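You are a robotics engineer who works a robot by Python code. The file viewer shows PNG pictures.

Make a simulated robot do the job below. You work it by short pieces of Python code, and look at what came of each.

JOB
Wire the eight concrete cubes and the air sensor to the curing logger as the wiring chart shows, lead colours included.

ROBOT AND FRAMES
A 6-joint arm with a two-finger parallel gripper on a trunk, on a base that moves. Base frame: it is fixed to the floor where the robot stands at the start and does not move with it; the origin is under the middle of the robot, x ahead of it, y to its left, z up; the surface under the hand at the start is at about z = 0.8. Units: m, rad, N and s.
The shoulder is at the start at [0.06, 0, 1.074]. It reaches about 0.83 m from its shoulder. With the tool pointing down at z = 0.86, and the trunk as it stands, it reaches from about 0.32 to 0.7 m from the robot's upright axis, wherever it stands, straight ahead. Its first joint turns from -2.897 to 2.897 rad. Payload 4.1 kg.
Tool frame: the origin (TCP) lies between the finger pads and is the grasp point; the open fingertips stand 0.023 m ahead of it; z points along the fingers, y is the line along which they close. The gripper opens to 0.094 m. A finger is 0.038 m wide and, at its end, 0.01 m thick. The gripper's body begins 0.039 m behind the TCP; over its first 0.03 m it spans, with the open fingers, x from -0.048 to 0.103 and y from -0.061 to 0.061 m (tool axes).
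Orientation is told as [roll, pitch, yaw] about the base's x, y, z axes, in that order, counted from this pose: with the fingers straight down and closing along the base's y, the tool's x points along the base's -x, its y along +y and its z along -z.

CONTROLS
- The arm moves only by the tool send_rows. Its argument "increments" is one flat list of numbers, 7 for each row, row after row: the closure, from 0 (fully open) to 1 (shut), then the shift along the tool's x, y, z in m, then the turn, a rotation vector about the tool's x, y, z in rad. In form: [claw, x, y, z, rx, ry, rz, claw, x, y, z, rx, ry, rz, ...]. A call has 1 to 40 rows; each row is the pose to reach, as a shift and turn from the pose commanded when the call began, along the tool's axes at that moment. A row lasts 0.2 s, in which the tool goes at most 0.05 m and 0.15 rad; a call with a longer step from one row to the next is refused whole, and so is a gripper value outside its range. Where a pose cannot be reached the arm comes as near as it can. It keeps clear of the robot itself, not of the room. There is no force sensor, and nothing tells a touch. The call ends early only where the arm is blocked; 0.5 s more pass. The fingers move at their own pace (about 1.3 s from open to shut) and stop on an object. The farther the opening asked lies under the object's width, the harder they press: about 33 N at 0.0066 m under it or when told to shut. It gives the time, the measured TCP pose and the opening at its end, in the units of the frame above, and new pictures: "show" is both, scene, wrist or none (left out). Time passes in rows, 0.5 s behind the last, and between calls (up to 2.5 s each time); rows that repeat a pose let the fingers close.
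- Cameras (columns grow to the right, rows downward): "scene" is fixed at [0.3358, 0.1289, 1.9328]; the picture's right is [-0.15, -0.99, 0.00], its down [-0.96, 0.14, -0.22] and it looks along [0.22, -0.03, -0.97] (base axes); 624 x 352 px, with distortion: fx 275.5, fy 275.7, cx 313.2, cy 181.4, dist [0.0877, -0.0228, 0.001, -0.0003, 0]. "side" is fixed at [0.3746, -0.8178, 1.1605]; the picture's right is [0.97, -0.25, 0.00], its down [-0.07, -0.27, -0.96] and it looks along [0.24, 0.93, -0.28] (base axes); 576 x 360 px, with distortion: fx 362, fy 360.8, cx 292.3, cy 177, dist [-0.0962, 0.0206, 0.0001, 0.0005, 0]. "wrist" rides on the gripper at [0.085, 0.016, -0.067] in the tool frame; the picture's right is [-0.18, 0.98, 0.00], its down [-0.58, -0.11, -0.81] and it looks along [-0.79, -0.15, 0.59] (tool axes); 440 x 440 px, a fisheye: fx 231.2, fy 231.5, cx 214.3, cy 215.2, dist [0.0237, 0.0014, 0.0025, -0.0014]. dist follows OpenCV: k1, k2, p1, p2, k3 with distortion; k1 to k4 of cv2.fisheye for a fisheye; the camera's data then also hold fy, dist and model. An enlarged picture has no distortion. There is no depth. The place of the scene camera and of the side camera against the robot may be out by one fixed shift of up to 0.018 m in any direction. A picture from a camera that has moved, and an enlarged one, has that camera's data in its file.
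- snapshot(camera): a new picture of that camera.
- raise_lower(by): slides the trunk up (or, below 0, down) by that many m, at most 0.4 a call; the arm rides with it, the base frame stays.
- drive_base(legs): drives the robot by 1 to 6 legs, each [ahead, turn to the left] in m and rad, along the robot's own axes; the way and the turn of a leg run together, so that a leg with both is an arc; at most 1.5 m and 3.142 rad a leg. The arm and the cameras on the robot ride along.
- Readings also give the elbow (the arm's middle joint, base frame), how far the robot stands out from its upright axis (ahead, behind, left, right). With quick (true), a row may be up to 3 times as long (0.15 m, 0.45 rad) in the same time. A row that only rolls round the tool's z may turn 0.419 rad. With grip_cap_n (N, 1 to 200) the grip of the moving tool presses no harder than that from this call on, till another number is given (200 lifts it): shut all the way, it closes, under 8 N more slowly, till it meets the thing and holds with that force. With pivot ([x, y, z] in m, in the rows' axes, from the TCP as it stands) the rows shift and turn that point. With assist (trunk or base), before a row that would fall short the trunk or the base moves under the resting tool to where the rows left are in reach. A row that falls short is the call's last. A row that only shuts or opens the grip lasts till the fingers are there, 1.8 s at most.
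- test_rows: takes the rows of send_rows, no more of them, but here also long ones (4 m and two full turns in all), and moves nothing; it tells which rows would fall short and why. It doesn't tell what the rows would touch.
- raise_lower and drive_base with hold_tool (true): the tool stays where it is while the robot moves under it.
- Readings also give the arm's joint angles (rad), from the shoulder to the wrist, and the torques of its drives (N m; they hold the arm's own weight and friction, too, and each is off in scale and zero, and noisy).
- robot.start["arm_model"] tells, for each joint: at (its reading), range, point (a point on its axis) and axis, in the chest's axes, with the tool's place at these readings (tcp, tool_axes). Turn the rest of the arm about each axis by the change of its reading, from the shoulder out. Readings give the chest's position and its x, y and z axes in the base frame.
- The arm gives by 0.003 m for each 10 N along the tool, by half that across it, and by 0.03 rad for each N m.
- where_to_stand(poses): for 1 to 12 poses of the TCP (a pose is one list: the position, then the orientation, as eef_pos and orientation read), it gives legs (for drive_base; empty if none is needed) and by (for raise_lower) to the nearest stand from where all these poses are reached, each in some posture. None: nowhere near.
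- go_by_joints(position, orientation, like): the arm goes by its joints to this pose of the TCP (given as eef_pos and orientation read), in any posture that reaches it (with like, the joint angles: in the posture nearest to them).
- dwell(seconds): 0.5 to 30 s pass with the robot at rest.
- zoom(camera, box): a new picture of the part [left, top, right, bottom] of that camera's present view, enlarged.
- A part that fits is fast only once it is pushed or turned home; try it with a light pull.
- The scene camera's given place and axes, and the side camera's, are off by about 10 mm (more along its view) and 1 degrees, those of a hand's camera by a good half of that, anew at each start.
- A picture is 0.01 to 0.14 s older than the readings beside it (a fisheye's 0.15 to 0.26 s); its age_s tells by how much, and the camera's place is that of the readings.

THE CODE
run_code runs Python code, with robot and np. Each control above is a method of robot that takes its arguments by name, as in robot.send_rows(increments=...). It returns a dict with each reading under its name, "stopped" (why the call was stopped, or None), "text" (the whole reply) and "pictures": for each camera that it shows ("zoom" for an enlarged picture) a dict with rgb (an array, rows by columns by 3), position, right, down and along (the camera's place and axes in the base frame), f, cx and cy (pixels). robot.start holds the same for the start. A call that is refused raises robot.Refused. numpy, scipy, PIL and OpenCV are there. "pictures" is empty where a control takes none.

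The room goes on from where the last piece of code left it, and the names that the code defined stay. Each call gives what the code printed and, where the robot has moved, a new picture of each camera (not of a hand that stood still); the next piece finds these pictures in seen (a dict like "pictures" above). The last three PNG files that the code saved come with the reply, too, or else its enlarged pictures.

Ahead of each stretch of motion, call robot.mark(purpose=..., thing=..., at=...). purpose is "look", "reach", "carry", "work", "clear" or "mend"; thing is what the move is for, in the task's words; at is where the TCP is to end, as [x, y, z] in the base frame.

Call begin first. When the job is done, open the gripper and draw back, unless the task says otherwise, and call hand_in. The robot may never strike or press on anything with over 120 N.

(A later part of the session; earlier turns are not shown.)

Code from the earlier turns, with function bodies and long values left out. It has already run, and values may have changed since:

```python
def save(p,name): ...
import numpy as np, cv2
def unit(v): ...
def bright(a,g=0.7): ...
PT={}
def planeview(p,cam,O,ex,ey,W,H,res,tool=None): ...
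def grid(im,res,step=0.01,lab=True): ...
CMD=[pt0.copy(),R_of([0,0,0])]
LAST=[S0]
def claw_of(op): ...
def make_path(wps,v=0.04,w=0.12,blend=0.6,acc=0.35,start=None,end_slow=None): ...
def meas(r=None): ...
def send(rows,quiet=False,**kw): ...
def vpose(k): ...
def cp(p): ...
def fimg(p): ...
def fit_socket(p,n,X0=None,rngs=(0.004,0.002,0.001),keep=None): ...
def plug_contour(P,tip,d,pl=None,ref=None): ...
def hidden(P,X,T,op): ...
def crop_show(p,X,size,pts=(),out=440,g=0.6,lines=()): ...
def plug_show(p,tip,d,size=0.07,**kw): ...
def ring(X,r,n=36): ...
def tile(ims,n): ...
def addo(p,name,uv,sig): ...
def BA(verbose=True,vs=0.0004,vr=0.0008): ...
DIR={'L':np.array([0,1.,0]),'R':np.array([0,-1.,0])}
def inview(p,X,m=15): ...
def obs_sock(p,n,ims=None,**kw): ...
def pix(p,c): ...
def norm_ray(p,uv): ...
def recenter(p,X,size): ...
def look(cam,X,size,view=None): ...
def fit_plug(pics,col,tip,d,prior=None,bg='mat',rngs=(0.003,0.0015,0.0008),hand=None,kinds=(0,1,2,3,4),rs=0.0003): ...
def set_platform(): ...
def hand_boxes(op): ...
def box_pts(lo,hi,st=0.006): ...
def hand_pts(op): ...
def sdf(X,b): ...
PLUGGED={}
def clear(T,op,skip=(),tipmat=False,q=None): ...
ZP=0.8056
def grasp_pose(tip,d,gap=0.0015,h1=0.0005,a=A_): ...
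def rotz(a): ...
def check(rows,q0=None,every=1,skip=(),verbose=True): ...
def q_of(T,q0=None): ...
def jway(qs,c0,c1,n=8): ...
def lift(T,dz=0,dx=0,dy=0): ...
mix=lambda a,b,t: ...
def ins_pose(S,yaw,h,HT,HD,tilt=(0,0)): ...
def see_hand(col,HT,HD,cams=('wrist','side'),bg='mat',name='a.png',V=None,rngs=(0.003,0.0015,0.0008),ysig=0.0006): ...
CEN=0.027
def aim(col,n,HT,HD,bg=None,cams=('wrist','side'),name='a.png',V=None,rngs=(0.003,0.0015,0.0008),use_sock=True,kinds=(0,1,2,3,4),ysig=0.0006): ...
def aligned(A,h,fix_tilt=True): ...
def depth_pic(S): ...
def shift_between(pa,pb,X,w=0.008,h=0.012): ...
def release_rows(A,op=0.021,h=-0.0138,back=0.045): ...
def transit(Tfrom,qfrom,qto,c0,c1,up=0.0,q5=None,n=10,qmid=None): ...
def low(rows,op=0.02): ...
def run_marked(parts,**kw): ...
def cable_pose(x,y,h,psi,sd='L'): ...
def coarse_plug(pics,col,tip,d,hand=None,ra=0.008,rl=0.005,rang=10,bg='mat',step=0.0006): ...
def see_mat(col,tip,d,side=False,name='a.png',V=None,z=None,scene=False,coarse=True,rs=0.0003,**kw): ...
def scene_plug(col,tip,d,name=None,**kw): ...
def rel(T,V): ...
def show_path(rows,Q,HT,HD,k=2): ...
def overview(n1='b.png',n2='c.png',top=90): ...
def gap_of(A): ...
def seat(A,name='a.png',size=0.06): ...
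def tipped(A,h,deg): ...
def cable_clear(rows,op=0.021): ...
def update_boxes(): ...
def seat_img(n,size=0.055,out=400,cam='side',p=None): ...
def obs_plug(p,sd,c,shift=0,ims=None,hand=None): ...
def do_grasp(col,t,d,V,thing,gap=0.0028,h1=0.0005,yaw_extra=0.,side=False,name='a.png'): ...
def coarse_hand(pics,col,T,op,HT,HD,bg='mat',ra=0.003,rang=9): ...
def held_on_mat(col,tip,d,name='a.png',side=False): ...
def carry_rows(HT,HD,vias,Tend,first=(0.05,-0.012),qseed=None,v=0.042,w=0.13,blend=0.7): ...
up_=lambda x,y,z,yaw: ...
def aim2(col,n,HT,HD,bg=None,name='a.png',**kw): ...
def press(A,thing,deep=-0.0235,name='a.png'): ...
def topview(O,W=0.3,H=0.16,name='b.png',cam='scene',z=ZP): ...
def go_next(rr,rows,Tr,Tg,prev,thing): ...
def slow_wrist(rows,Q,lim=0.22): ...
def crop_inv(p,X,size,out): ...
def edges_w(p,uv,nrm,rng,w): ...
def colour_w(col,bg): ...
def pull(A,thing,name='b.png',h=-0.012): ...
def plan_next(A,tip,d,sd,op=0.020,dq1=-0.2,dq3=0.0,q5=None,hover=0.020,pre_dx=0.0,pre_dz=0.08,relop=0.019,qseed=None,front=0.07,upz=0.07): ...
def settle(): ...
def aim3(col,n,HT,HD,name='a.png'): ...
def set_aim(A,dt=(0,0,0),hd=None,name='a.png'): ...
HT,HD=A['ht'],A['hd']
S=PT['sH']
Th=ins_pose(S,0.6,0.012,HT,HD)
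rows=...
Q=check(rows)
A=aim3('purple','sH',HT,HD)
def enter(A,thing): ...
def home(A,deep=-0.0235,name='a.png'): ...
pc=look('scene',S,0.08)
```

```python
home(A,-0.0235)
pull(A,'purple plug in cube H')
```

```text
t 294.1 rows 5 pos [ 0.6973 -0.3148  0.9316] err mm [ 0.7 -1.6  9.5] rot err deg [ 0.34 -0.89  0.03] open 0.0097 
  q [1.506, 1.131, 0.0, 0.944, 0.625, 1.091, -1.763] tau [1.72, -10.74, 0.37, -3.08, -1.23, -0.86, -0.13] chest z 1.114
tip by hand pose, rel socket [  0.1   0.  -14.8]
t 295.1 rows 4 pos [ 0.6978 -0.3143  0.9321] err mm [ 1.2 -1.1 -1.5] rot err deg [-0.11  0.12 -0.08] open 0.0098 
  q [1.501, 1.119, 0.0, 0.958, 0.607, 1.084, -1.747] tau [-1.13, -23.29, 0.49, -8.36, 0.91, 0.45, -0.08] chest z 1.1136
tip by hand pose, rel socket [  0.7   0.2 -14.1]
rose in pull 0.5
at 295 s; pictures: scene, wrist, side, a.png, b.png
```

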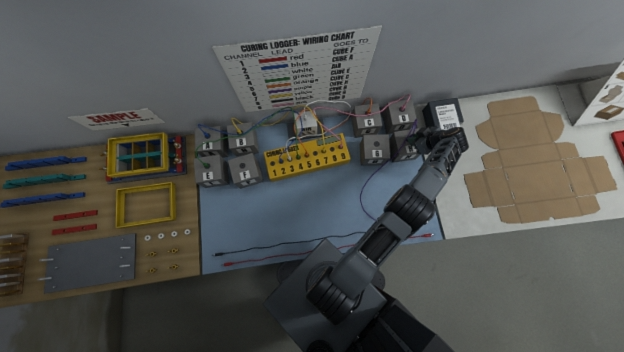

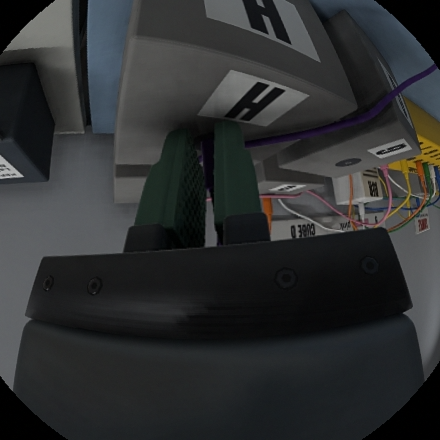

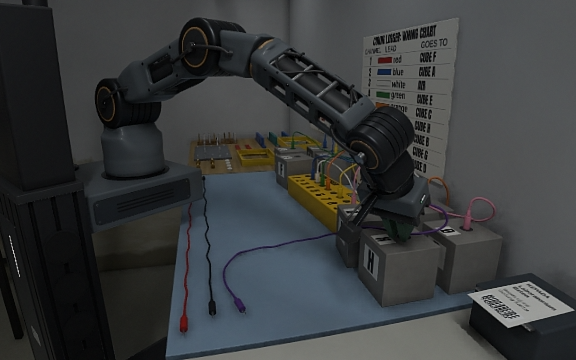

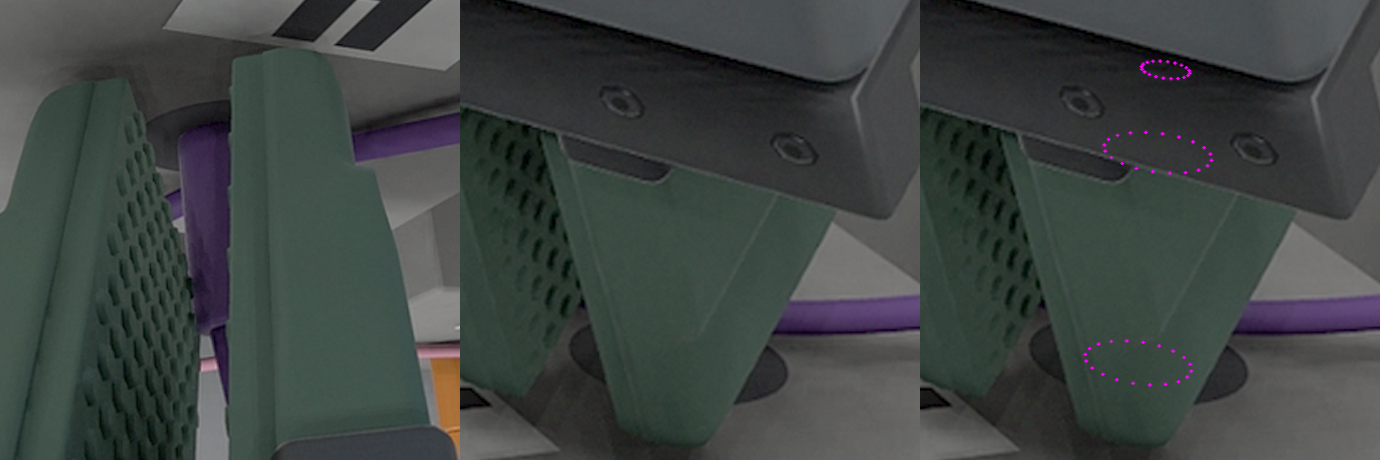

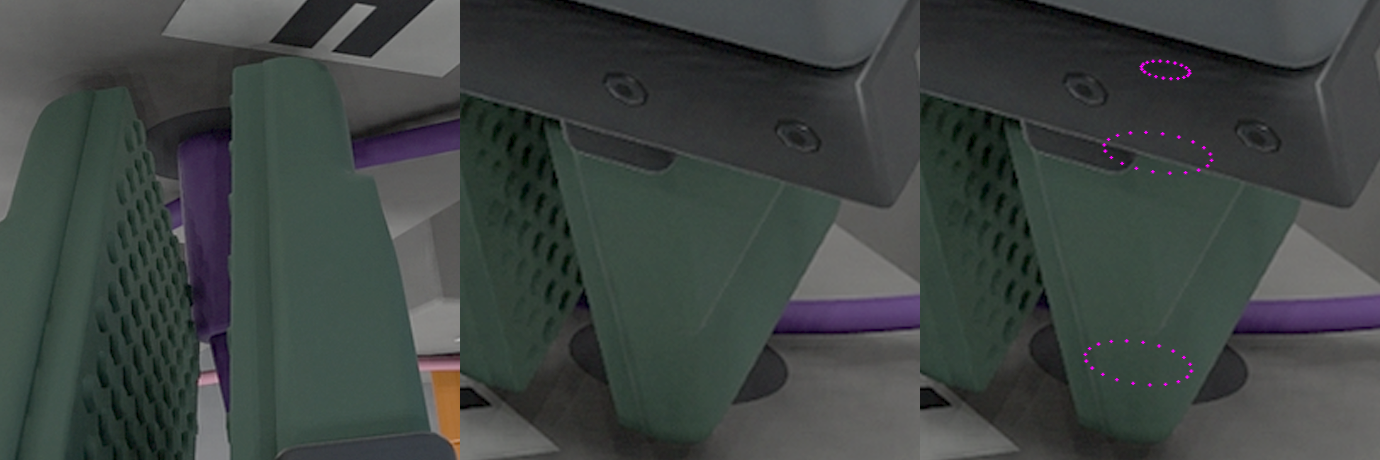

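```python
PLUGGED['sH']='purple'
def side_plug(col,tg,dg,ra=0.008,rl=0.012,rang=14,name='a.png',bg='mat'):
    ps=look('side',tg-CEN*dg,0.08)
    t,d=coarse_plug([ps],col,tg,dg,None,ra,rl,rang)[:2]
    t,d,i=fit_plug([ps],col,t,d,prior=lambda t_,d_:np.r_[(t_[2]-ZP)/0.0001,d_[2]/0.003],rngs=(0.0015,0.001,0.0007))
    print(t,d,i); save(crop_show(ps,t-CEN*d,0.07,[(plug_contour(cp(ps)[0],t,d)[0],(255,0,255))],out=600),name); return t,unit([d[0],d[1],0])
c0=PT['pRpurple']; print(c0)
t,d=side_plug('purple',c0+CEN*DIR['R']+[0.014,0.003,0],rotz(0.25)@DIR['R'])
rr,rows,Tr,Tg,Q=plan_next(A,t,d,'R',op=0.019,dq1=-0.15,front=0.06,upz=0.05)
print(len(rr),len(rows),np.abs(np.diff(Q,axis=0)).max(0).round(2))
```

```text
[ 0.4221 -0.3034  0.8056]
[ 0.4354 -0.3212  0.8056] [ 0.2348 -0.972   0.0004] [('side', 57, 55, 0.07, 5.69)]
rows 27 step 0.031 0.135 max dq [0.04 0.09 0.08 0.18 0.04 0.1 ] limit margin [1.26 0.94 0.18 0.11 0.83 1.24] min|q5| 1.01 clear (30.4, 'mat', 'sidebox', 26) q end [ 1.57  0.91  0.    2.31 -2.75  1.13  0.04]
low over back [0.904 0.914 0.931 0.957   nan   nan   nan   nan   nan   nan   nan   nan   nan   nan   nan   nan   nan   nan   nan   nan   nan   nan   nan   nan   nan   nan
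   nan   nan   nan]
final clear [(10.4, 'mat', 'sidebox'), (55.0, 'mat', 'wrist'), (102.1, 'platform', 'wrist')]
[ 0.6802 -0.3244  0.9604] [ 0.42  0.29 -0.86] [ 1.53  1.06  0.    0.98  0.6   1.13 -1.76]
[ 0.6031 -0.3445  0.962 ] [ 0.21  0.24 -0.95] [ 1.6   0.97  0.    1.1   0.35  1.17 -1.67]
[ 0.5242 -0.3446  0.9419] [-0.16  0.11 -0.98] [ 1.59  0.9   0.    1.28 -0.07  1.15 -1.45]
[ 0.4494 -0.3521  0.9413] [-0.48 -0.09 -0.87] [ 1.59  0.84  0.    1.47 -0.51  1.12 -1.21]
[ 0.3951 -0.3647  0.954 ] [-0.65 -0.37 -0.66] [ 1.58  0.78  0.    1.67 -1.    1.09 -0.95]
[ 0.3755 -0.3723  0.9642] [-0.59 -0.67 -0.45] [ 1.58  0.74  0.    1.9  -1.51  1.07 -0.67]
[ 0.3894 -0.3568  0.9543] [-0.3  -0.88 -0.36] [ 1.58  0.7   0.    2.13 -2.04  1.04 -0.38]
[ 0.4151 -0.3055  0.9234] [ 0.06 -0.89 -0.44] [ 1.57  0.69  0.    2.34 -2.53  1.01 -0.12]
[ 0.4245 -0.2761  0.8635] [ 0.2  -0.84 -0.5 ] [ 1.57  0.86  0.    2.34 -2.75  1.1   0.03]
3 29 [0.04 0.09 0.   0.08 0.18 0.04 0.1 ]
at 295 s; pictures: a.png
```

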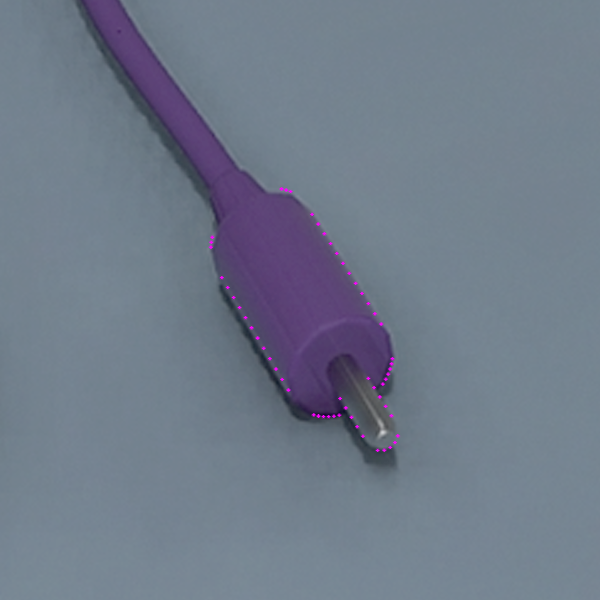

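```python
def plan2(A,tip,d,sd,op=0.019,dq1=-0.15,dq3=0.0,hover=0.020,pre_dz=0.08,relop=0.019,front=0.06,upz=0.05,straight=0.8,arc=0.02,qseed=None,yaw_extra=0.,bow=(0,0)):
    rr,Tr,c=release_rows(A,op=relop,back=0.035); T0_=aligned(A,-0.0138); u=unit([-T0_[1][0,2],-T0_[1][1,2],0]); Tr2=(T0_[0]+front*u+[0,0,upz],T0_[1])
    q1=q_of(Tr); qr=q_of(Tr2,q1); dg=rotz(yaw_extra)@d; L_=0.036; Tg=grasp_pose(tip-L_*d+L_*dg,dg,gap=0.003); sg=1 if sd=='L' else -1
    pre=lift(Tg,pre_dz); azm=np.arctan2(pre[0][1]-0.094,pre[0][0]-0.223)
    qp=q_of(pre,qseed or [0.6466-azm+sg*0.35,0.75,0,2.1,sg*2.2,0.9,sg*0.2])
    qm=(qr+qp)/2; qm[1]+=dq1; qm[3]+=dq3; cl=claw_of(op)
    W=jway([qr,qm,qp],c,cl,12); W2=[]
    for k,(p,R,c_) in enumerate(W):
        s=(k+1)/12; ln=Tr2[0]*(1-s)+pre[0]*s+4*s*(1-s)*np.array([bow[0],bow[1],arc]); W2.append((p*(1-straight)+ln*straight,R,c_))
    rows=make_path([(*Tr,c,0.5),(*Tr2,c)]+W2+[(*lift(Tg,hover),cl,0.6)],start=(rr[-1][1],rr[-1][2],c),v=0.045,w=0.135,blend=0.7)
    Q=check(rows[2:],q0=LAST[0]['joint angles'],skip=[A['n']]); print('final clear',clear(Tg,op),q_of(Tg,Q[-1]).round(2))
    for (c_,p,R),q in list(zip(rows[2:],Q[1:]))[::3]: print(p,R[:,2].round(2),q.round(2))
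    return rr,rows,Tr,Tg,Q
rr,rows,Tr,Tg,Q=plan2(A,t,d,'R',yaw_extra=-0.03)
print(len(rr),len(rows),np.abs(np.diff(Q,axis=0)).max(0).round(2))
```

```text
rows 26 step 0.03 0.137 max dq [0.06 0.09 0.12 0.22 0.05 0.11] limit margin [1.28 0.94 0.19 0.15 0.67 1.25] min|q5| 1.02 clear (30.4, 'mat', 'sidebox', 25) q end [ 1.56  0.91  0.    2.31 -2.71  1.12  0.04]
final clear [(10.4, 'mat', 'sidebox'), (55.0, 'mat', 'wrist'), (104.2, 'platform', 'wrist')] [ 1.56  0.99  0.    2.27 -2.71  1.15  0.05]
[ 0.6788 -0.3254  0.9619] [ 0.42  0.29 -0.86] [ 1.54  1.06  0.    0.99  0.59  1.13 -1.76]
[ 0.6239 -0.3422  0.9775] [ 0.19  0.24 -0.95] [ 1.56  0.99  0.    1.01  0.32  1.23 -1.6 ]
[ 0.5845 -0.3346  0.9718] [-0.18  0.1  -0.98] [ 1.49  0.97  0.    1.06 -0.07  1.31 -1.35]
[ 0.5443 -0.328   0.9676] [-0.5  -0.12 -0.86] [ 1.42  0.93  0.    1.22 -0.47  1.34 -1.15]
[ 0.5068 -0.3217  0.9626] [-0.65 -0.41 -0.63] [ 1.35  0.87  0.    1.48 -0.88  1.28 -0.93]
[ 0.4747 -0.3133  0.9527] [-0.55 -0.72 -0.43] [ 1.32  0.81  0.    1.82 -1.36  1.18 -0.65]
[ 0.4491 -0.2992  0.9347] [-0.23 -0.9  -0.38] [ 1.37  0.74  0.    2.15 -1.94  1.08 -0.32]
[ 0.4281 -0.2795  0.9083] [ 0.12 -0.87 -0.48] [ 1.52  0.71  0.    2.38 -2.57  1.02 -0.05]
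[ 0.4248 -0.276   0.851 ] [ 0.18 -0.85 -0.5 ] [ 1.56  0.91  0.    2.31 -2.71  1.12  0.04]
3 28 [0.06 0.09 0.   0.12 0.22 0.05 0.11]
at 295 s; pictures: none, as the robot has not moved
```

```python
go_next(rr,rows,Tr,Tg,'purple plug in cube H','purple lead, free plug')
settle()
t,d,V=see_mat('purple',t,d,side=True)
save(seat_img('sH'),'b.png')
```

```text
t 296.4 rows 3 pos [ 0.6978 -0.3141  0.9333] err mm [ 1.2 -0.9  1.5] rot err deg [-0.15  0.17 -0.03] open 0.0191 
  q [1.501, 1.119, 0.0, 0.956, 0.606, 1.086, -1.745] tau [0.16, -21.16, 0.43, -7.52, 0.45, 0.09, -0.12] chest z 1.1138
t 302.4 rows 28 pos [ 0.4246 -0.2763  0.8494] err mm [-0.2 -0.3  0.9] rot err deg [-0.14  0.17  0.01] open 0.0191 
  q [1.56, 0.913, 0.0, 2.306, -2.705, 1.121, 0.033] tau [-0.22, -14.22, 0.57, -1.84, 0.03, 1.03, -0.1] chest z 1.1138
tip [ 0.4354 -0.3204  0.8054] dir [ 0.2356 -0.9718  0.0072] [('wrist', 38, 36, 0.06, 5.86), ('side', 57, 55, 0.07, 5.68)] 
 in tool: tip [-16.   -1.   61.4] dir [ 0.5031 -0.0323  0.8636] pose-cmd [ 0.5 -0.3  1.4]
at 303 s; pictures: scene, wrist, side, a.png, b.png
```

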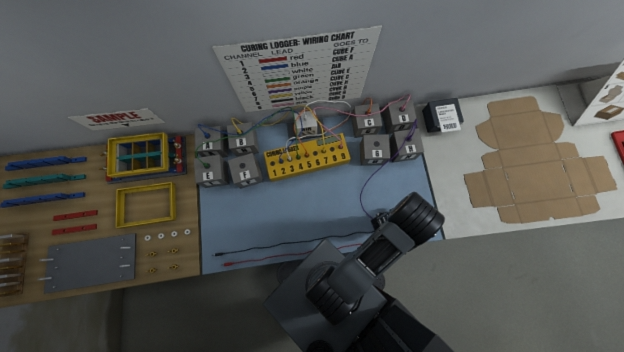

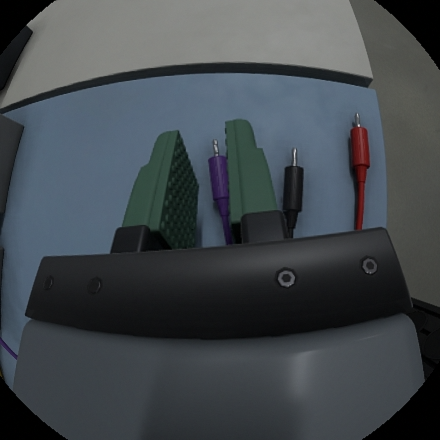

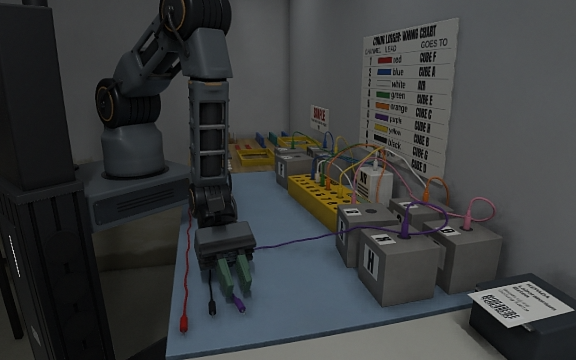

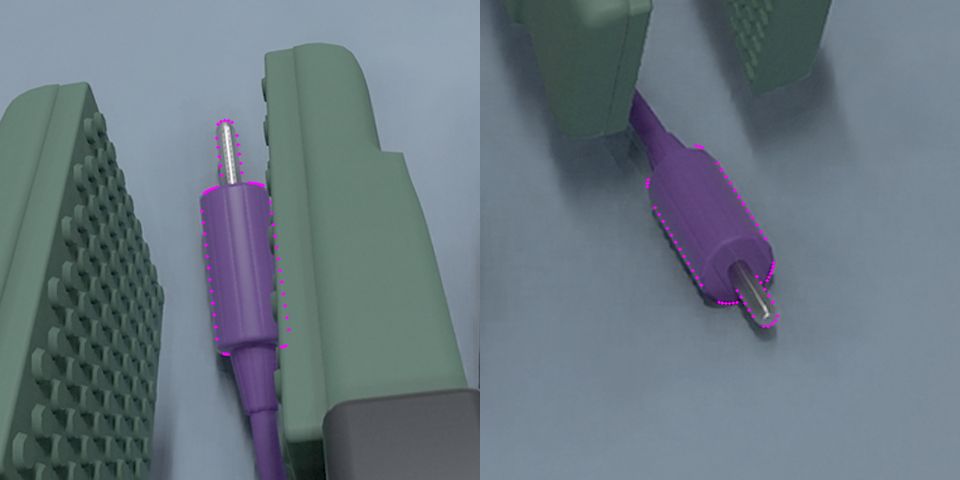

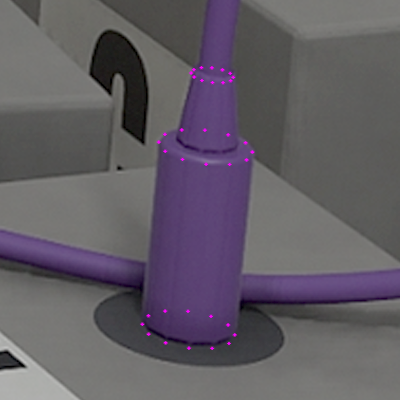

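```python
HT,HD=do_grasp('purple',t,d,V,'purple lead, free plug',gap=0.0032,yaw_extra=-0.03)
HD0=unit([0.5,0.5*HD[1],0.866])
for yaw in (-0.42,0.32,0.38):
    T_=ins_pose(PT['s6'],yaw,-0.014,HT,HD0); print(yaw,clear(T_,0.018,skip=['s6']),q_of(T_,[0.7,0.6,0,2.0,-1.6*np.sign(yaw),-0.3,1.3*np.sign(yaw)]).round(2))
Th=ins_pose(PT['s6'],0.34,0.012,HT,HD0)
rows,Q=carry_rows(HT,HD0,[(0.2,0.05,0.03),up_(0.62,-0.15,1.15,-0.25),up_(0.73,-0.04,1.21,0.15),up_(0.78,0.04,1.17,0.3),up_(0.74,0.068,1.04,0.34),up_(0.725,0.07,0.96,0.34)],Th,first=(0.05,0.0),v=0.044,w=0.135)
show_path(rows,Q,HT,HD0,2); print(len(rows),np.abs(np.diff(Q,axis=0)).max(0).round(2))
```

```text
clear [(10.4, 'mat', 'sidebox'), (55.0, 'mat', 'wrist'), (103.3, 'platform', 'wrist')]
t 304.8 rows 6 pos [ 0.4228 -0.2761  0.8291] err mm [-1.6 -1.2  1.6] rot err deg [-0.19  0.13 -0.05] open 0.0106 
  q [1.56, 0.986, 0.0, 2.269, -2.712, 1.152, 0.051] tau [0.05, -14.41, 0.42, -1.16, -0.02, 0.97, -0.12] chest z 1.1138
[('wrist', 22, 20, 0.03, 5.71)] in tool: tip [ 2.7 -1.1 51.3] dir [ 0.4966 -0.0342  0.8673] gap 2.0 pose-cmd [-0.7 -1.8  1.2]
-0.42 [(2.1, 'logger', 'tip-'), (4.9, 's5', 'fin+'), (12.6, 's7', 'tip-')] [ 0.6   0.68  0.    2.03  1.37 -0.22 -0.94]
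0.32 [(2.1, 'logger', 'tip-'), (9.6, 's7', 'fin-'), (10.0, 's5', 'tip+')] [ 0.8   0.68  0.    2.02 -1.45 -0.25  1.04]
0.38 [(2.1, 'logger', 'tip-'), (9.0, 's7', 'fin-'), (10.0, 's5', 'tip+')] [ 0.81  0.68  0.    2.01 -1.56 -0.28  1.08]
rows 38 step 0.045 0.138 max dq [0.08 0.13 0.13 0.25 0.12 0.26] limit margin [1.3  1.07 0.19 0.15 0.86 1.14] min|q5| 0.26 clear (22.5, 's5', 'tip+', 37) q end [ 0.81  0.61  0.    2.03  1.43  0.26 -1.86]
[ 0.435 -0.319  0.807] [ 0.22 -0.97  0.  ] [ 1.56  0.98  0.    2.28 -2.71  1.15  0.05]
[ 0.436 -0.321  0.853] [ 0.21 -0.98  0.01] [ 1.55  0.82  0.    2.35 -2.67  1.08  0.01]
[ 0.44  -0.33   0.931] [ 0.06 -1.    0.04] [ 1.47  0.57  0.    2.37 -2.36  0.93 -0.15]
[ 0.432 -0.33   0.981] [-0.17 -0.99  0.01] [ 1.42  0.41  0.    2.33 -1.98  0.86 -0.27]
[ 0.428 -0.318  1.006] [-0.37 -0.93 -0.08] [ 1.38  0.31  0.    2.29 -1.65  0.82 -0.34]
[ 0.432 -0.3    1.021] [-0.5  -0.83 -0.23] [ 1.36  0.24  0.    2.23 -1.34  0.79 -0.4 ]
[ 0.447 -0.277  1.031] [-0.57 -0.71 -0.4 ] [ 1.34  0.18  0.    2.18 -1.04  0.78 -0.44]
[ 0.472 -0.252  1.042] [-0.57 -0.58 -0.59] [ 1.33  0.13  0.    2.13 -0.75  0.77 -0.48]
[ 0.505 -0.225  1.059] [-0.49 -0.43 -0.76] [ 1.32  0.08  0.    2.07 -0.46  0.77 -0.51]
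[ 0.544 -0.198  1.082] [-0.35 -0.27 -0.89] [ 1.31  0.04  0.    2.02 -0.19  0.77 -0.53]
[ 0.586 -0.171  1.118] [-0.17 -0.12 -0.98] [ 1.3   0.01  0.    1.96  0.09  0.78 -0.56]
[ 0.633 -0.136  1.156] [-0.01 -0.01 -1.  ] [ 1.25  0.    0.    1.88  0.29  0.8  -0.57]
[ 0.693 -0.077  1.189] [-0. -0. -1.] [ 1.1   0.08  0.    1.7   0.31  0.92 -0.59]
[ 0.747 -0.012  1.195] [-0.  0. -1.] [ 0.95  0.2   0.    1.54  0.31  0.97 -0.62]
[0.77  0.042 1.147] [-0. -0. -1.] [ 0.84  0.26  0.    1.59  0.34  0.85 -0.66]
[0.748 0.062 1.066] [-0. -0. -1.] [ 0.81  0.27  0.    1.84  0.45  0.62 -0.8 ]
[0.73  0.069 0.98 ] [ 0.  0. -1.] [ 0.8   0.36  0.    2.    0.7   0.4  -1.09]
[0.724 0.07  0.903] [ 0.  0. -1.] [ 0.8   0.53  0.    2.04  1.17  0.28 -1.59]
[0.724 0.07  0.873] [ 0.  0. -1.] [ 0.81  0.61  0.    2.03  1.42  0.26 -1.85]
38 [0.08 0.13 0.   0.13 0.25 0.12 0.26]
at 305 s; pictures: scene, wrist, side, a.png
```

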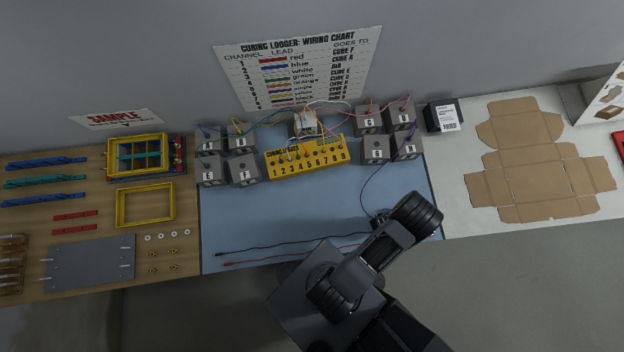

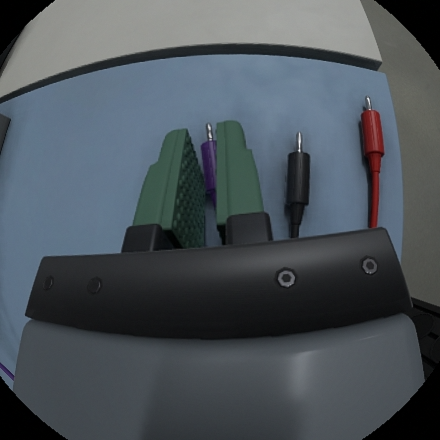

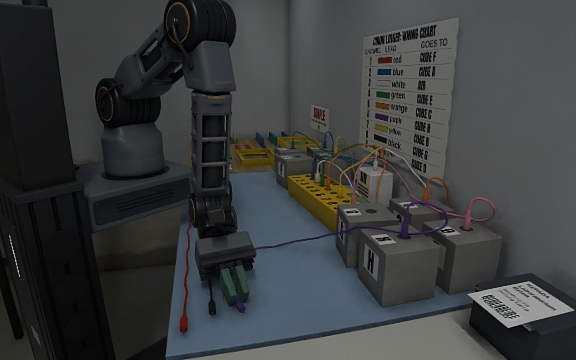

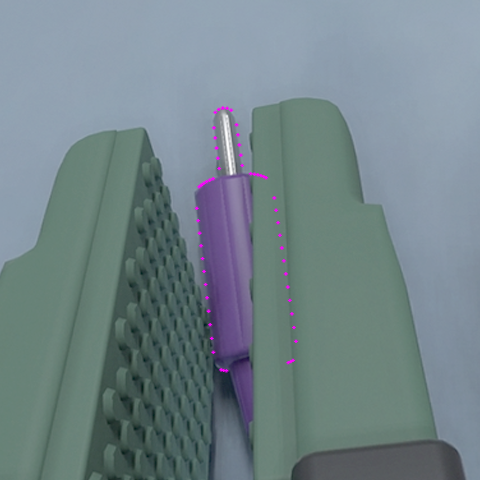

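```python
robot.mark(purpose='carry',thing='purple plug to logger channel 6',at=list(map(float,Th[0])))
send(rows); settle()
HT=HT*[1,0.5,1]; HD=HD0
A=aim3('purple','s6',HT,HD)
overview()
```

```text
t 312.7 rows 38 pos [0.7022 0.061  0.9162] err mm [ 0.3 -1.5 -1.3] rot err deg [ 0.07 -0.01 -0.14] open 0.0106 
  q [0.808, 0.607, 0.0, 2.035, 1.431, 0.257, -1.861] tau [-0.18, -14.72, 0.32, -5.72, 0.06, 0.11, -0.07] chest z 1.1138
socket n 72 r 10.03 rms 0.1 view shift [-0.1  1.1  0.3]
tip-socket mm [ 0.27 -0.61 11.58] dir [-0.0093 -0.0204 -0.9997] [('wrist', 22, 22, 0.03, 5.83), ('side', 17, 8, 0.33, 5.83)] 
 in tool: tip [ 2.5 -1.4 51.8] dir [ 0.5127 -0.0344  0.8579] pose-cmd [-0.2 -0.5 -0.1]
gap 1.8
at 313 s; pictures: scene, wrist, side, a.png, b.png, c.png
```

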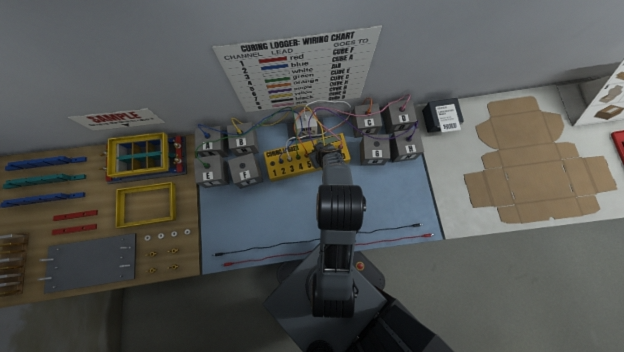

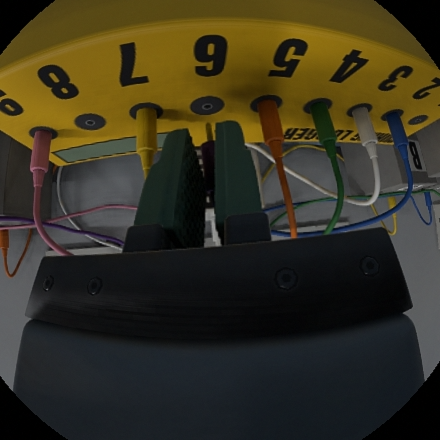

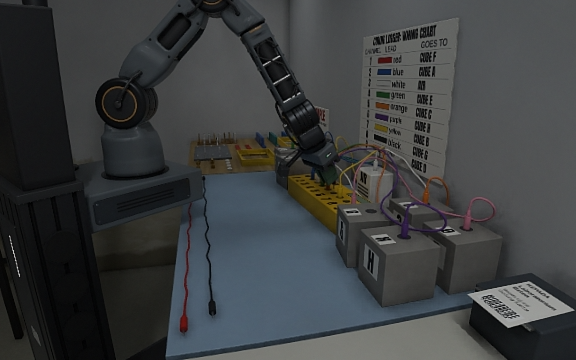

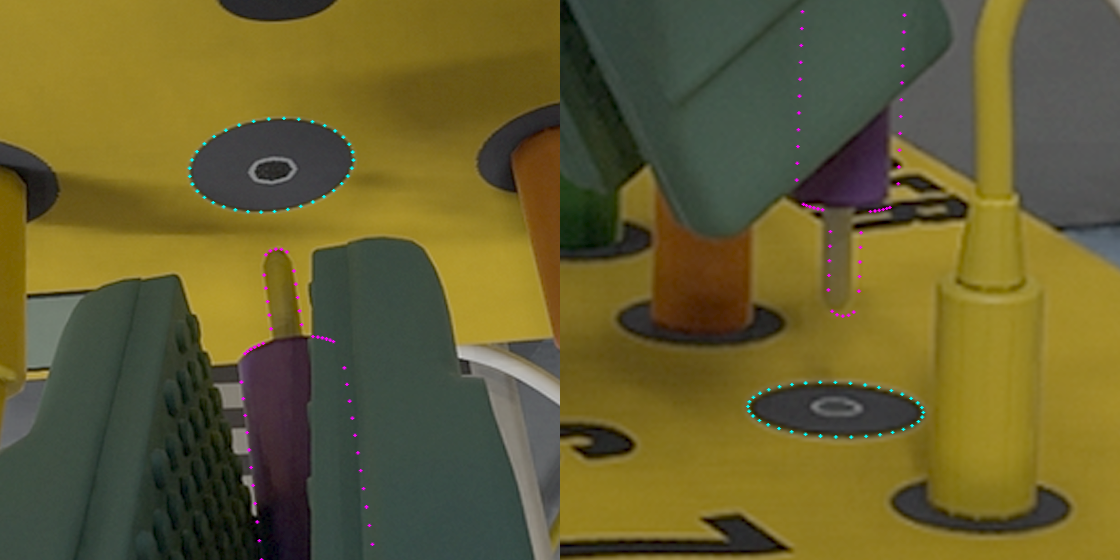

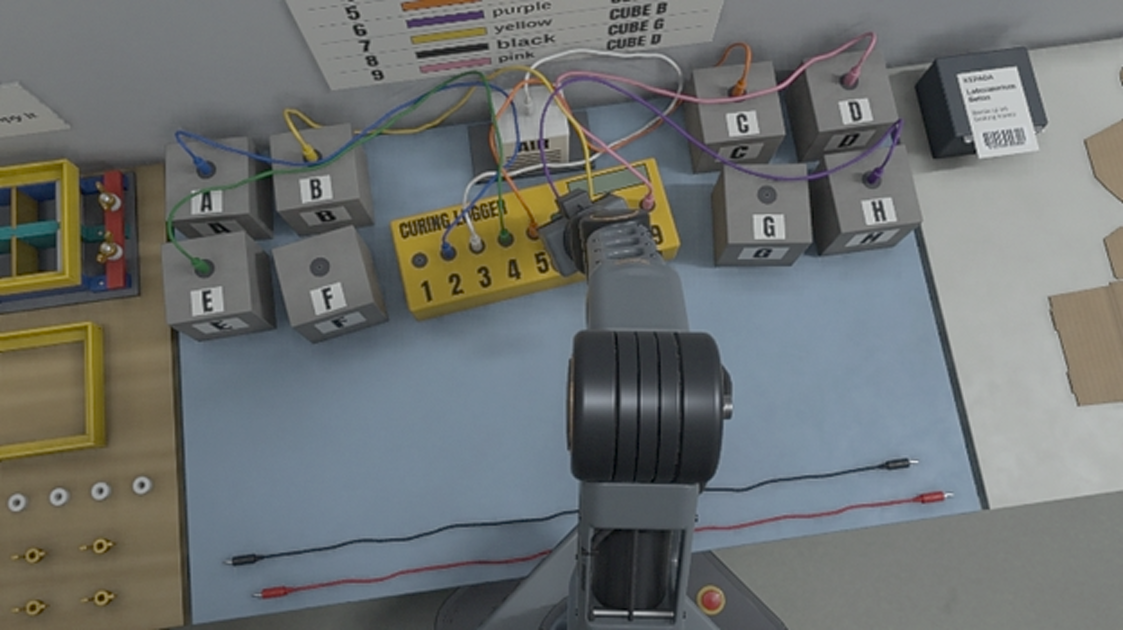

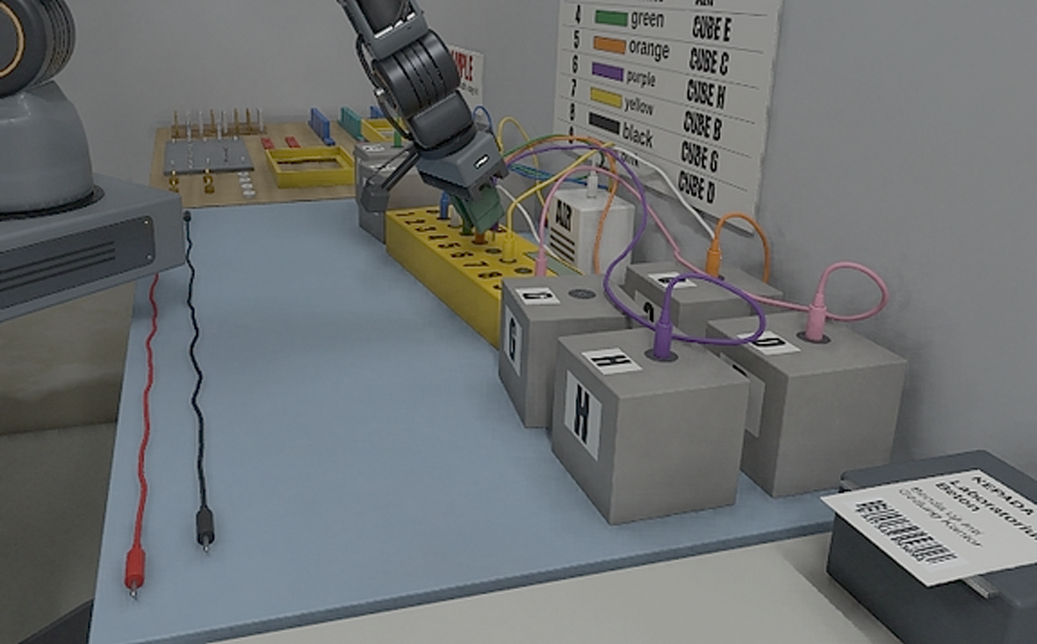

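```python
A1=set_aim(A,(-0.74,-0.24,0.45),[0.497,-0.034,0.867],name='b.png')
A=aim('purple','s6',A1['ht'],A1['hd'],V=A['V'],bg='any',rngs=(0.0006,0.0005,0.0004)); print(gap_of(A))
```

```text
tip-socket [-0.47 -0.85 12.03] [ 0.0076 -0.0141 -0.9999] [ 2.9 -1.3 51. ] [ 0.497  -0.034   0.8671] gap 1.8
socket n 72 r 10.03 rms 0.1 view shift [-0.1  1.1  0.3]
tip-socket mm [-0.29 -0.71 11.92] dir [ 0.0078 -0.0159 -0.9998] [('wrist', 22, 22, 0.05, 5.76), ('side', 17, 8, 0.32, 5.79)] 
 in tool: tip [ 2.8 -1.3 51.2] dir [ 0.4974 -0.0359  0.8668] pose-cmd [-0.1 -0.5 -0.1]
0.0019124574828627502
at 313 s; pictures: b.png, a.png
```

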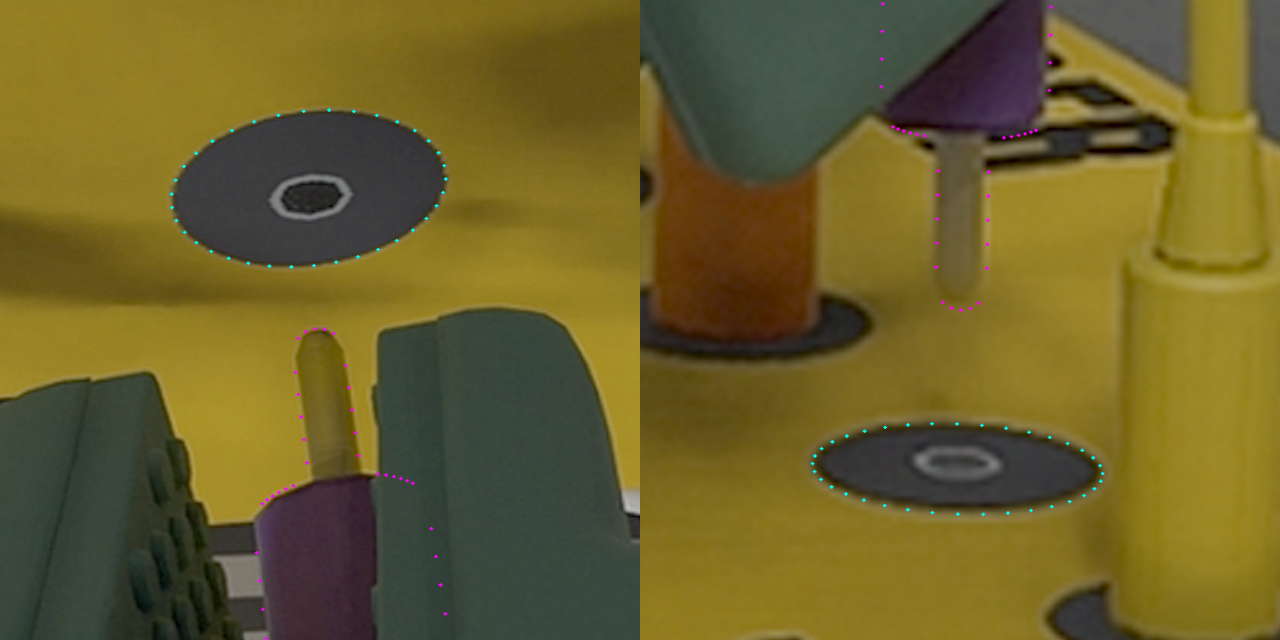

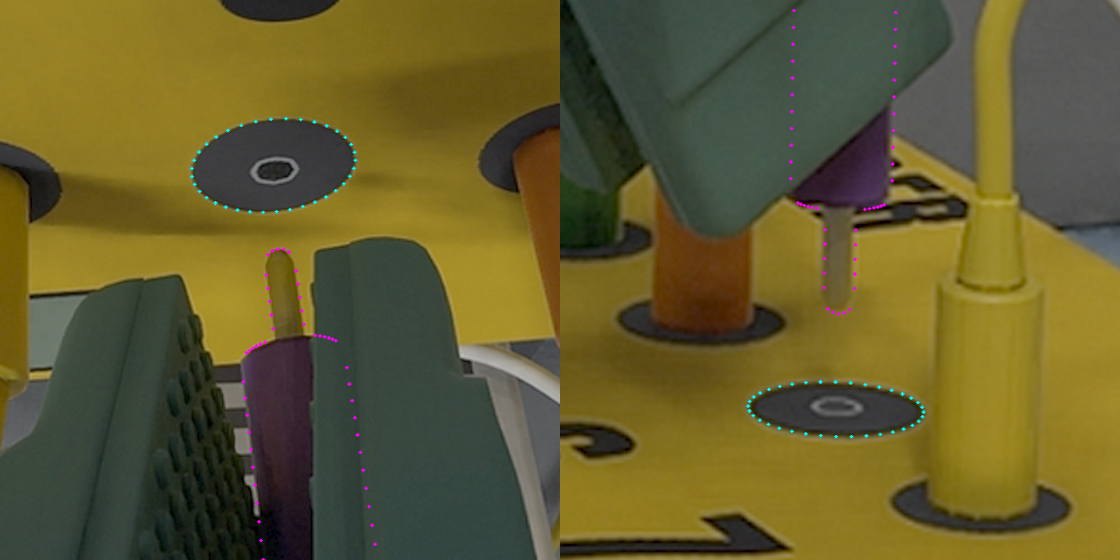

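```python
A=set_aim(A1,(-0.2,-0.06,0.12),name='c.png')
if press(A,'purple plug in channel 6',deep=-0.0222):
    pull(A,'purple plug in channel 6'); print(shift_between(A['pa'],A['pc'],PT[A['n']]+[0,0,0.001]))
```

```text
tip-socket [-0.67 -0.91 12.15] [ 0.0076 -0.0141 -0.9999] [ 3.1 -1.3 50.8] [ 0.497  -0.034   0.8671] gap 1.7
t 314.6 rows 6 pos [0.7033 0.062  0.8995] err mm [ 0.4 -0.8  1.1] rot err deg [-0.04 -0.03  0.14] open 0.0106 
  q [0.812, 0.661, 0.0, 2.014, 1.531, 0.269, -1.962] tau [0.75, -13.78, 0.44, -5.56, 0.03, -0.31, -0.03] chest z 1.1144
lag at entry 1.2
t 315.8 rows 5 pos [0.7019 0.0619 0.8921] err mm [-1.  -0.9  8.9] rot err deg [ 0.08 -1.01  0.03] open 0.0105 
  q [0.815, 0.688, 0.0, 2.012, 1.658, 0.274, -2.096] tau [1.16, -8.01, 0.41, -1.93, -0.06, -0.93, -0.1] chest z 1.1125
tip by hand pose, rel socket [  0.2  -0.8 -13.2]
t 317.0 rows 4 pos [0.7027 0.0615 0.8916] err mm [-0.2 -1.3 -1.8] rot err deg [-0.34  0.24 -0.2 ] open 0.0105 
  q [0.808, 0.681, 0.0, 2.009, 1.562, 0.26, -1.993] tau [-0.54, -19.1, 0.48, -6.92, 0.28, 0.59, -0.12] chest z 1.1142
tip by hand pose, rel socket [ -0.3  -1.5 -13.8]
rose in pull -0.5
(array([-0.32,  0.  ]), 0.99)
at 317 s; pictures: scene, wrist, side, c.png, a.png, b.png
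```

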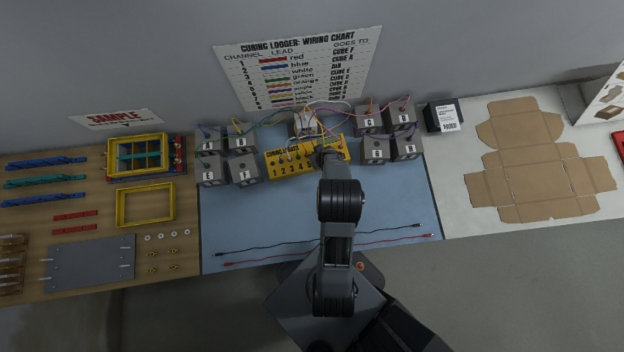

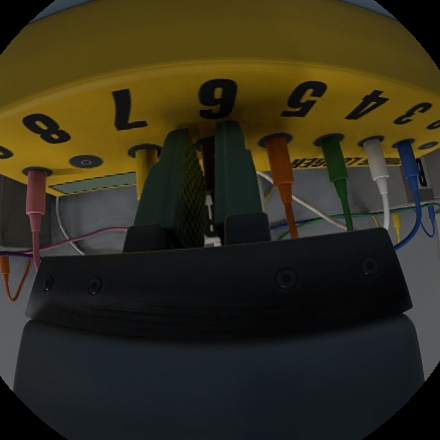

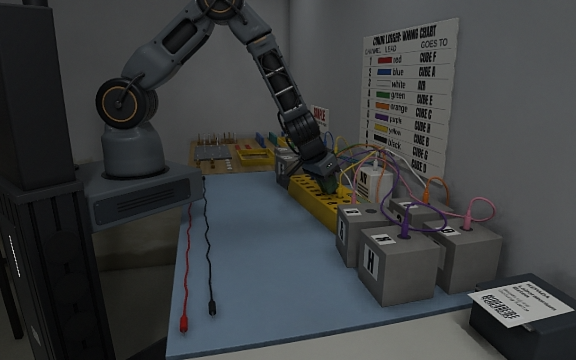

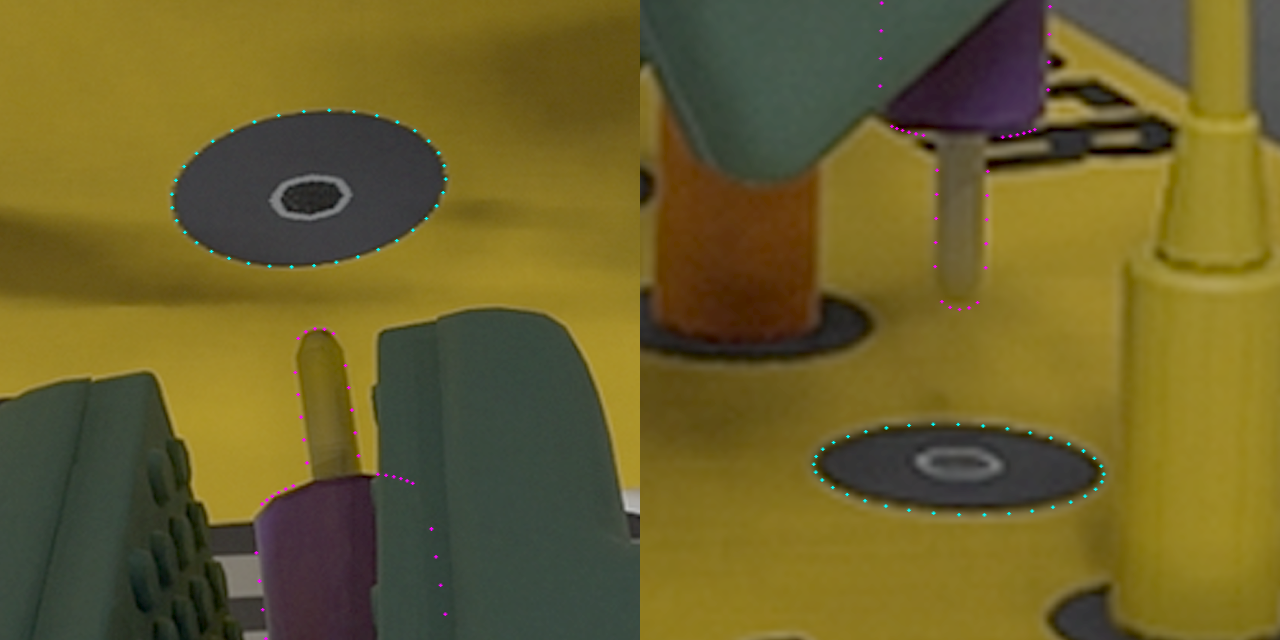

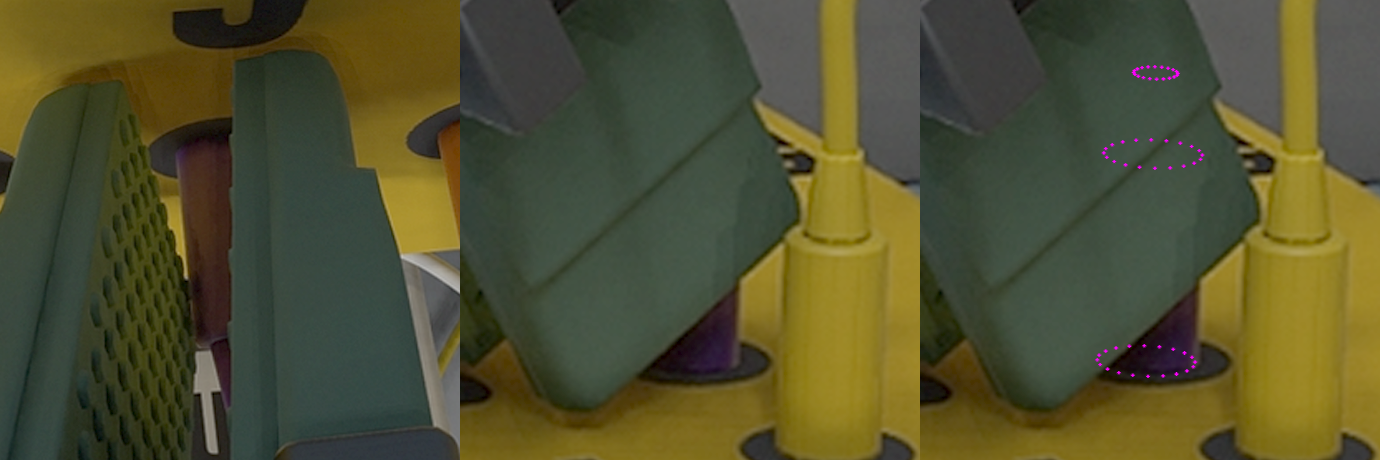

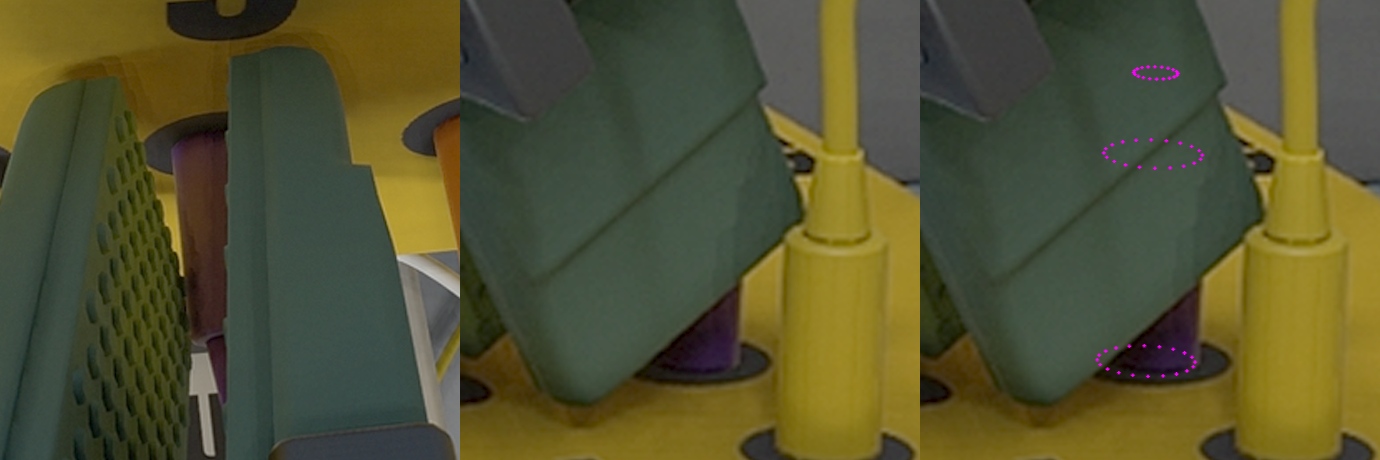

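```python
PLUGGED['s6']='purple'
print(PT['pLblack'],PT['pRblack'],PT['pLred'],PT['pRred'])
t,d=scene_plug('black',PT['pLblack']+CEN*DIR['L'],DIR['L'],'a.png',ra=0.004,rl=0.004,rang=6)
rr,rows,Tr,Tg,Q=plan2(A,t,d,'L',op=0.020,dq1=-0.3,dq3=0.1,relop=0.018,front=0.07,upz=0.07,straight=0.0)
print(len(rr),len(rows),np.abs(np.diff(Q,axis=0)).max(0).round(2))
```

```text
[0.3804 0.4985 0.8052] [ 0.3838 -0.294   0.8052] [0.3378 0.468  0.8056] [ 0.3401 -0.3246  0.8056]
black scene: tip [0.3796 0.5275 0.8056] dir [-0.0068  1.     -0.0002] [('scene', 42, 36, 0.09, 5.8)]
rows 24 step 0.037 0.137 max dq [0.07 0.12 0.09 0.13 0.05 0.11] limit margin [1.99 1.14 0.17 0.3  0.9  1.01] min|q5| 0.26 clear (18.1, 's7', 'tip-', 0) q end [-0.33  0.92  0.    2.3   2.56  1.1  -0.04]
final clear [(10.4, 'mat', 'sidebox'), (55.0, 'mat', 'wrist'), (83.2, 'platform', 'wrist')] [-0.33  0.99  0.    2.26  2.57  1.13 -0.06]
[0.684  0.055  0.9243] [ 0.46  0.19 -0.87] [ 0.84  0.56  0.    2.09  1.43  0.28 -1.88]
[0.636  0.0925 0.9673] [ 0.45  0.3  -0.84] [ 0.81  0.36  0.    2.28  1.39  0.38 -1.64]
[0.6168 0.1984 0.9752] [ 0.39  0.5  -0.77] [ 0.6   0.34  0.    2.32  1.6   0.5  -1.33]
[0.5803 0.2907 0.9767] [ 0.3   0.66 -0.69] [ 0.39  0.37  0.    2.36  1.81  0.61 -1.02]
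[0.5316 0.367  0.9707] [ 0.2   0.77 -0.61] [ 0.18  0.42  0.    2.38  2.02  0.72 -0.72]
[0.4741 0.4266 0.9546] [ 0.1   0.83 -0.55] [-0.02  0.5   0.    2.4   2.22  0.83 -0.42]
[0.4098 0.4684 0.9253] [ 0.02  0.86 -0.51] [-0.23  0.63  0.    2.4   2.43  0.95 -0.11]
[0.3799 0.4811 0.8643] [-0.01  0.87 -0.5 ] [-0.33  0.86  0.    2.32  2.55  1.08 -0.03]
3 26 [0.07 0.12 0.   0.09 0.13 0.05 0.11]
at 317 s; pictures: a.png
```

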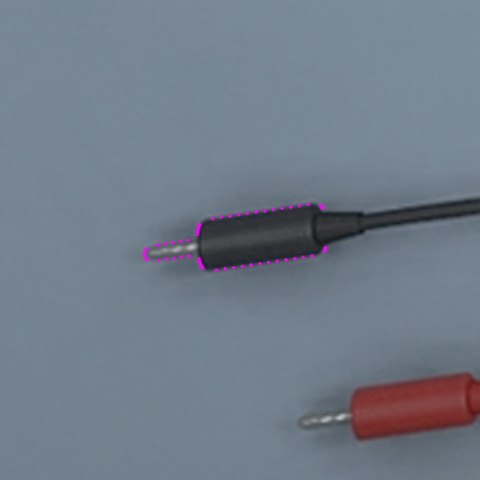

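```python
go_next(rr,rows,Tr,Tg,'purple plug in channel 6','black lead, left plug')
settle()
t0,d0=t.copy(),d.copy()
t,d,V=see_mat('black',t,d)
save(np.hstack([seat_img('s5'),seat_img('s6'),seat_img('s7')]),'b.png')
```

```text
t 317.8 rows 3 pos [0.7038 0.0627 0.8931] err mm [ 0.9 -0.1  1.5] rot err deg [ 0.05  0.18 -0.12] open 0.0173 
  q [0.812, 0.681, 0.0, 2.007, 1.557, 0.269, -1.988] tau [0.25, -14.93, 0.24, -4.9, 0.21, 0.31, -0.17] chest z 1.113
t 323.3 rows 26 pos [0.3795 0.481  0.8488] err mm [-0.4 -0.1  0.3] rot err deg [ 0.1  -0.06 -0.16] open 0.0194 
  q [-0.328, 0.913, 0.0, 2.3, 2.562, 1.108, -0.045] tau [0.42, -14.61, 0.28, -1.68, -0.16, 1.0, -0.13] chest z 1.113
tip [0.3803 0.5269 0.8056] dir [-0.0055  1.      0.0001] [('wrist', 36, 30, 0.08, 5.8)] 
 in tool: tip [-14.1   1.5  62.5] dir [ 0.4998 -0.0009  0.8661] pose-cmd [-0.9 -1.3  0.6]
at 324 s; pictures: scene, wrist, side, a.png, b.png
```

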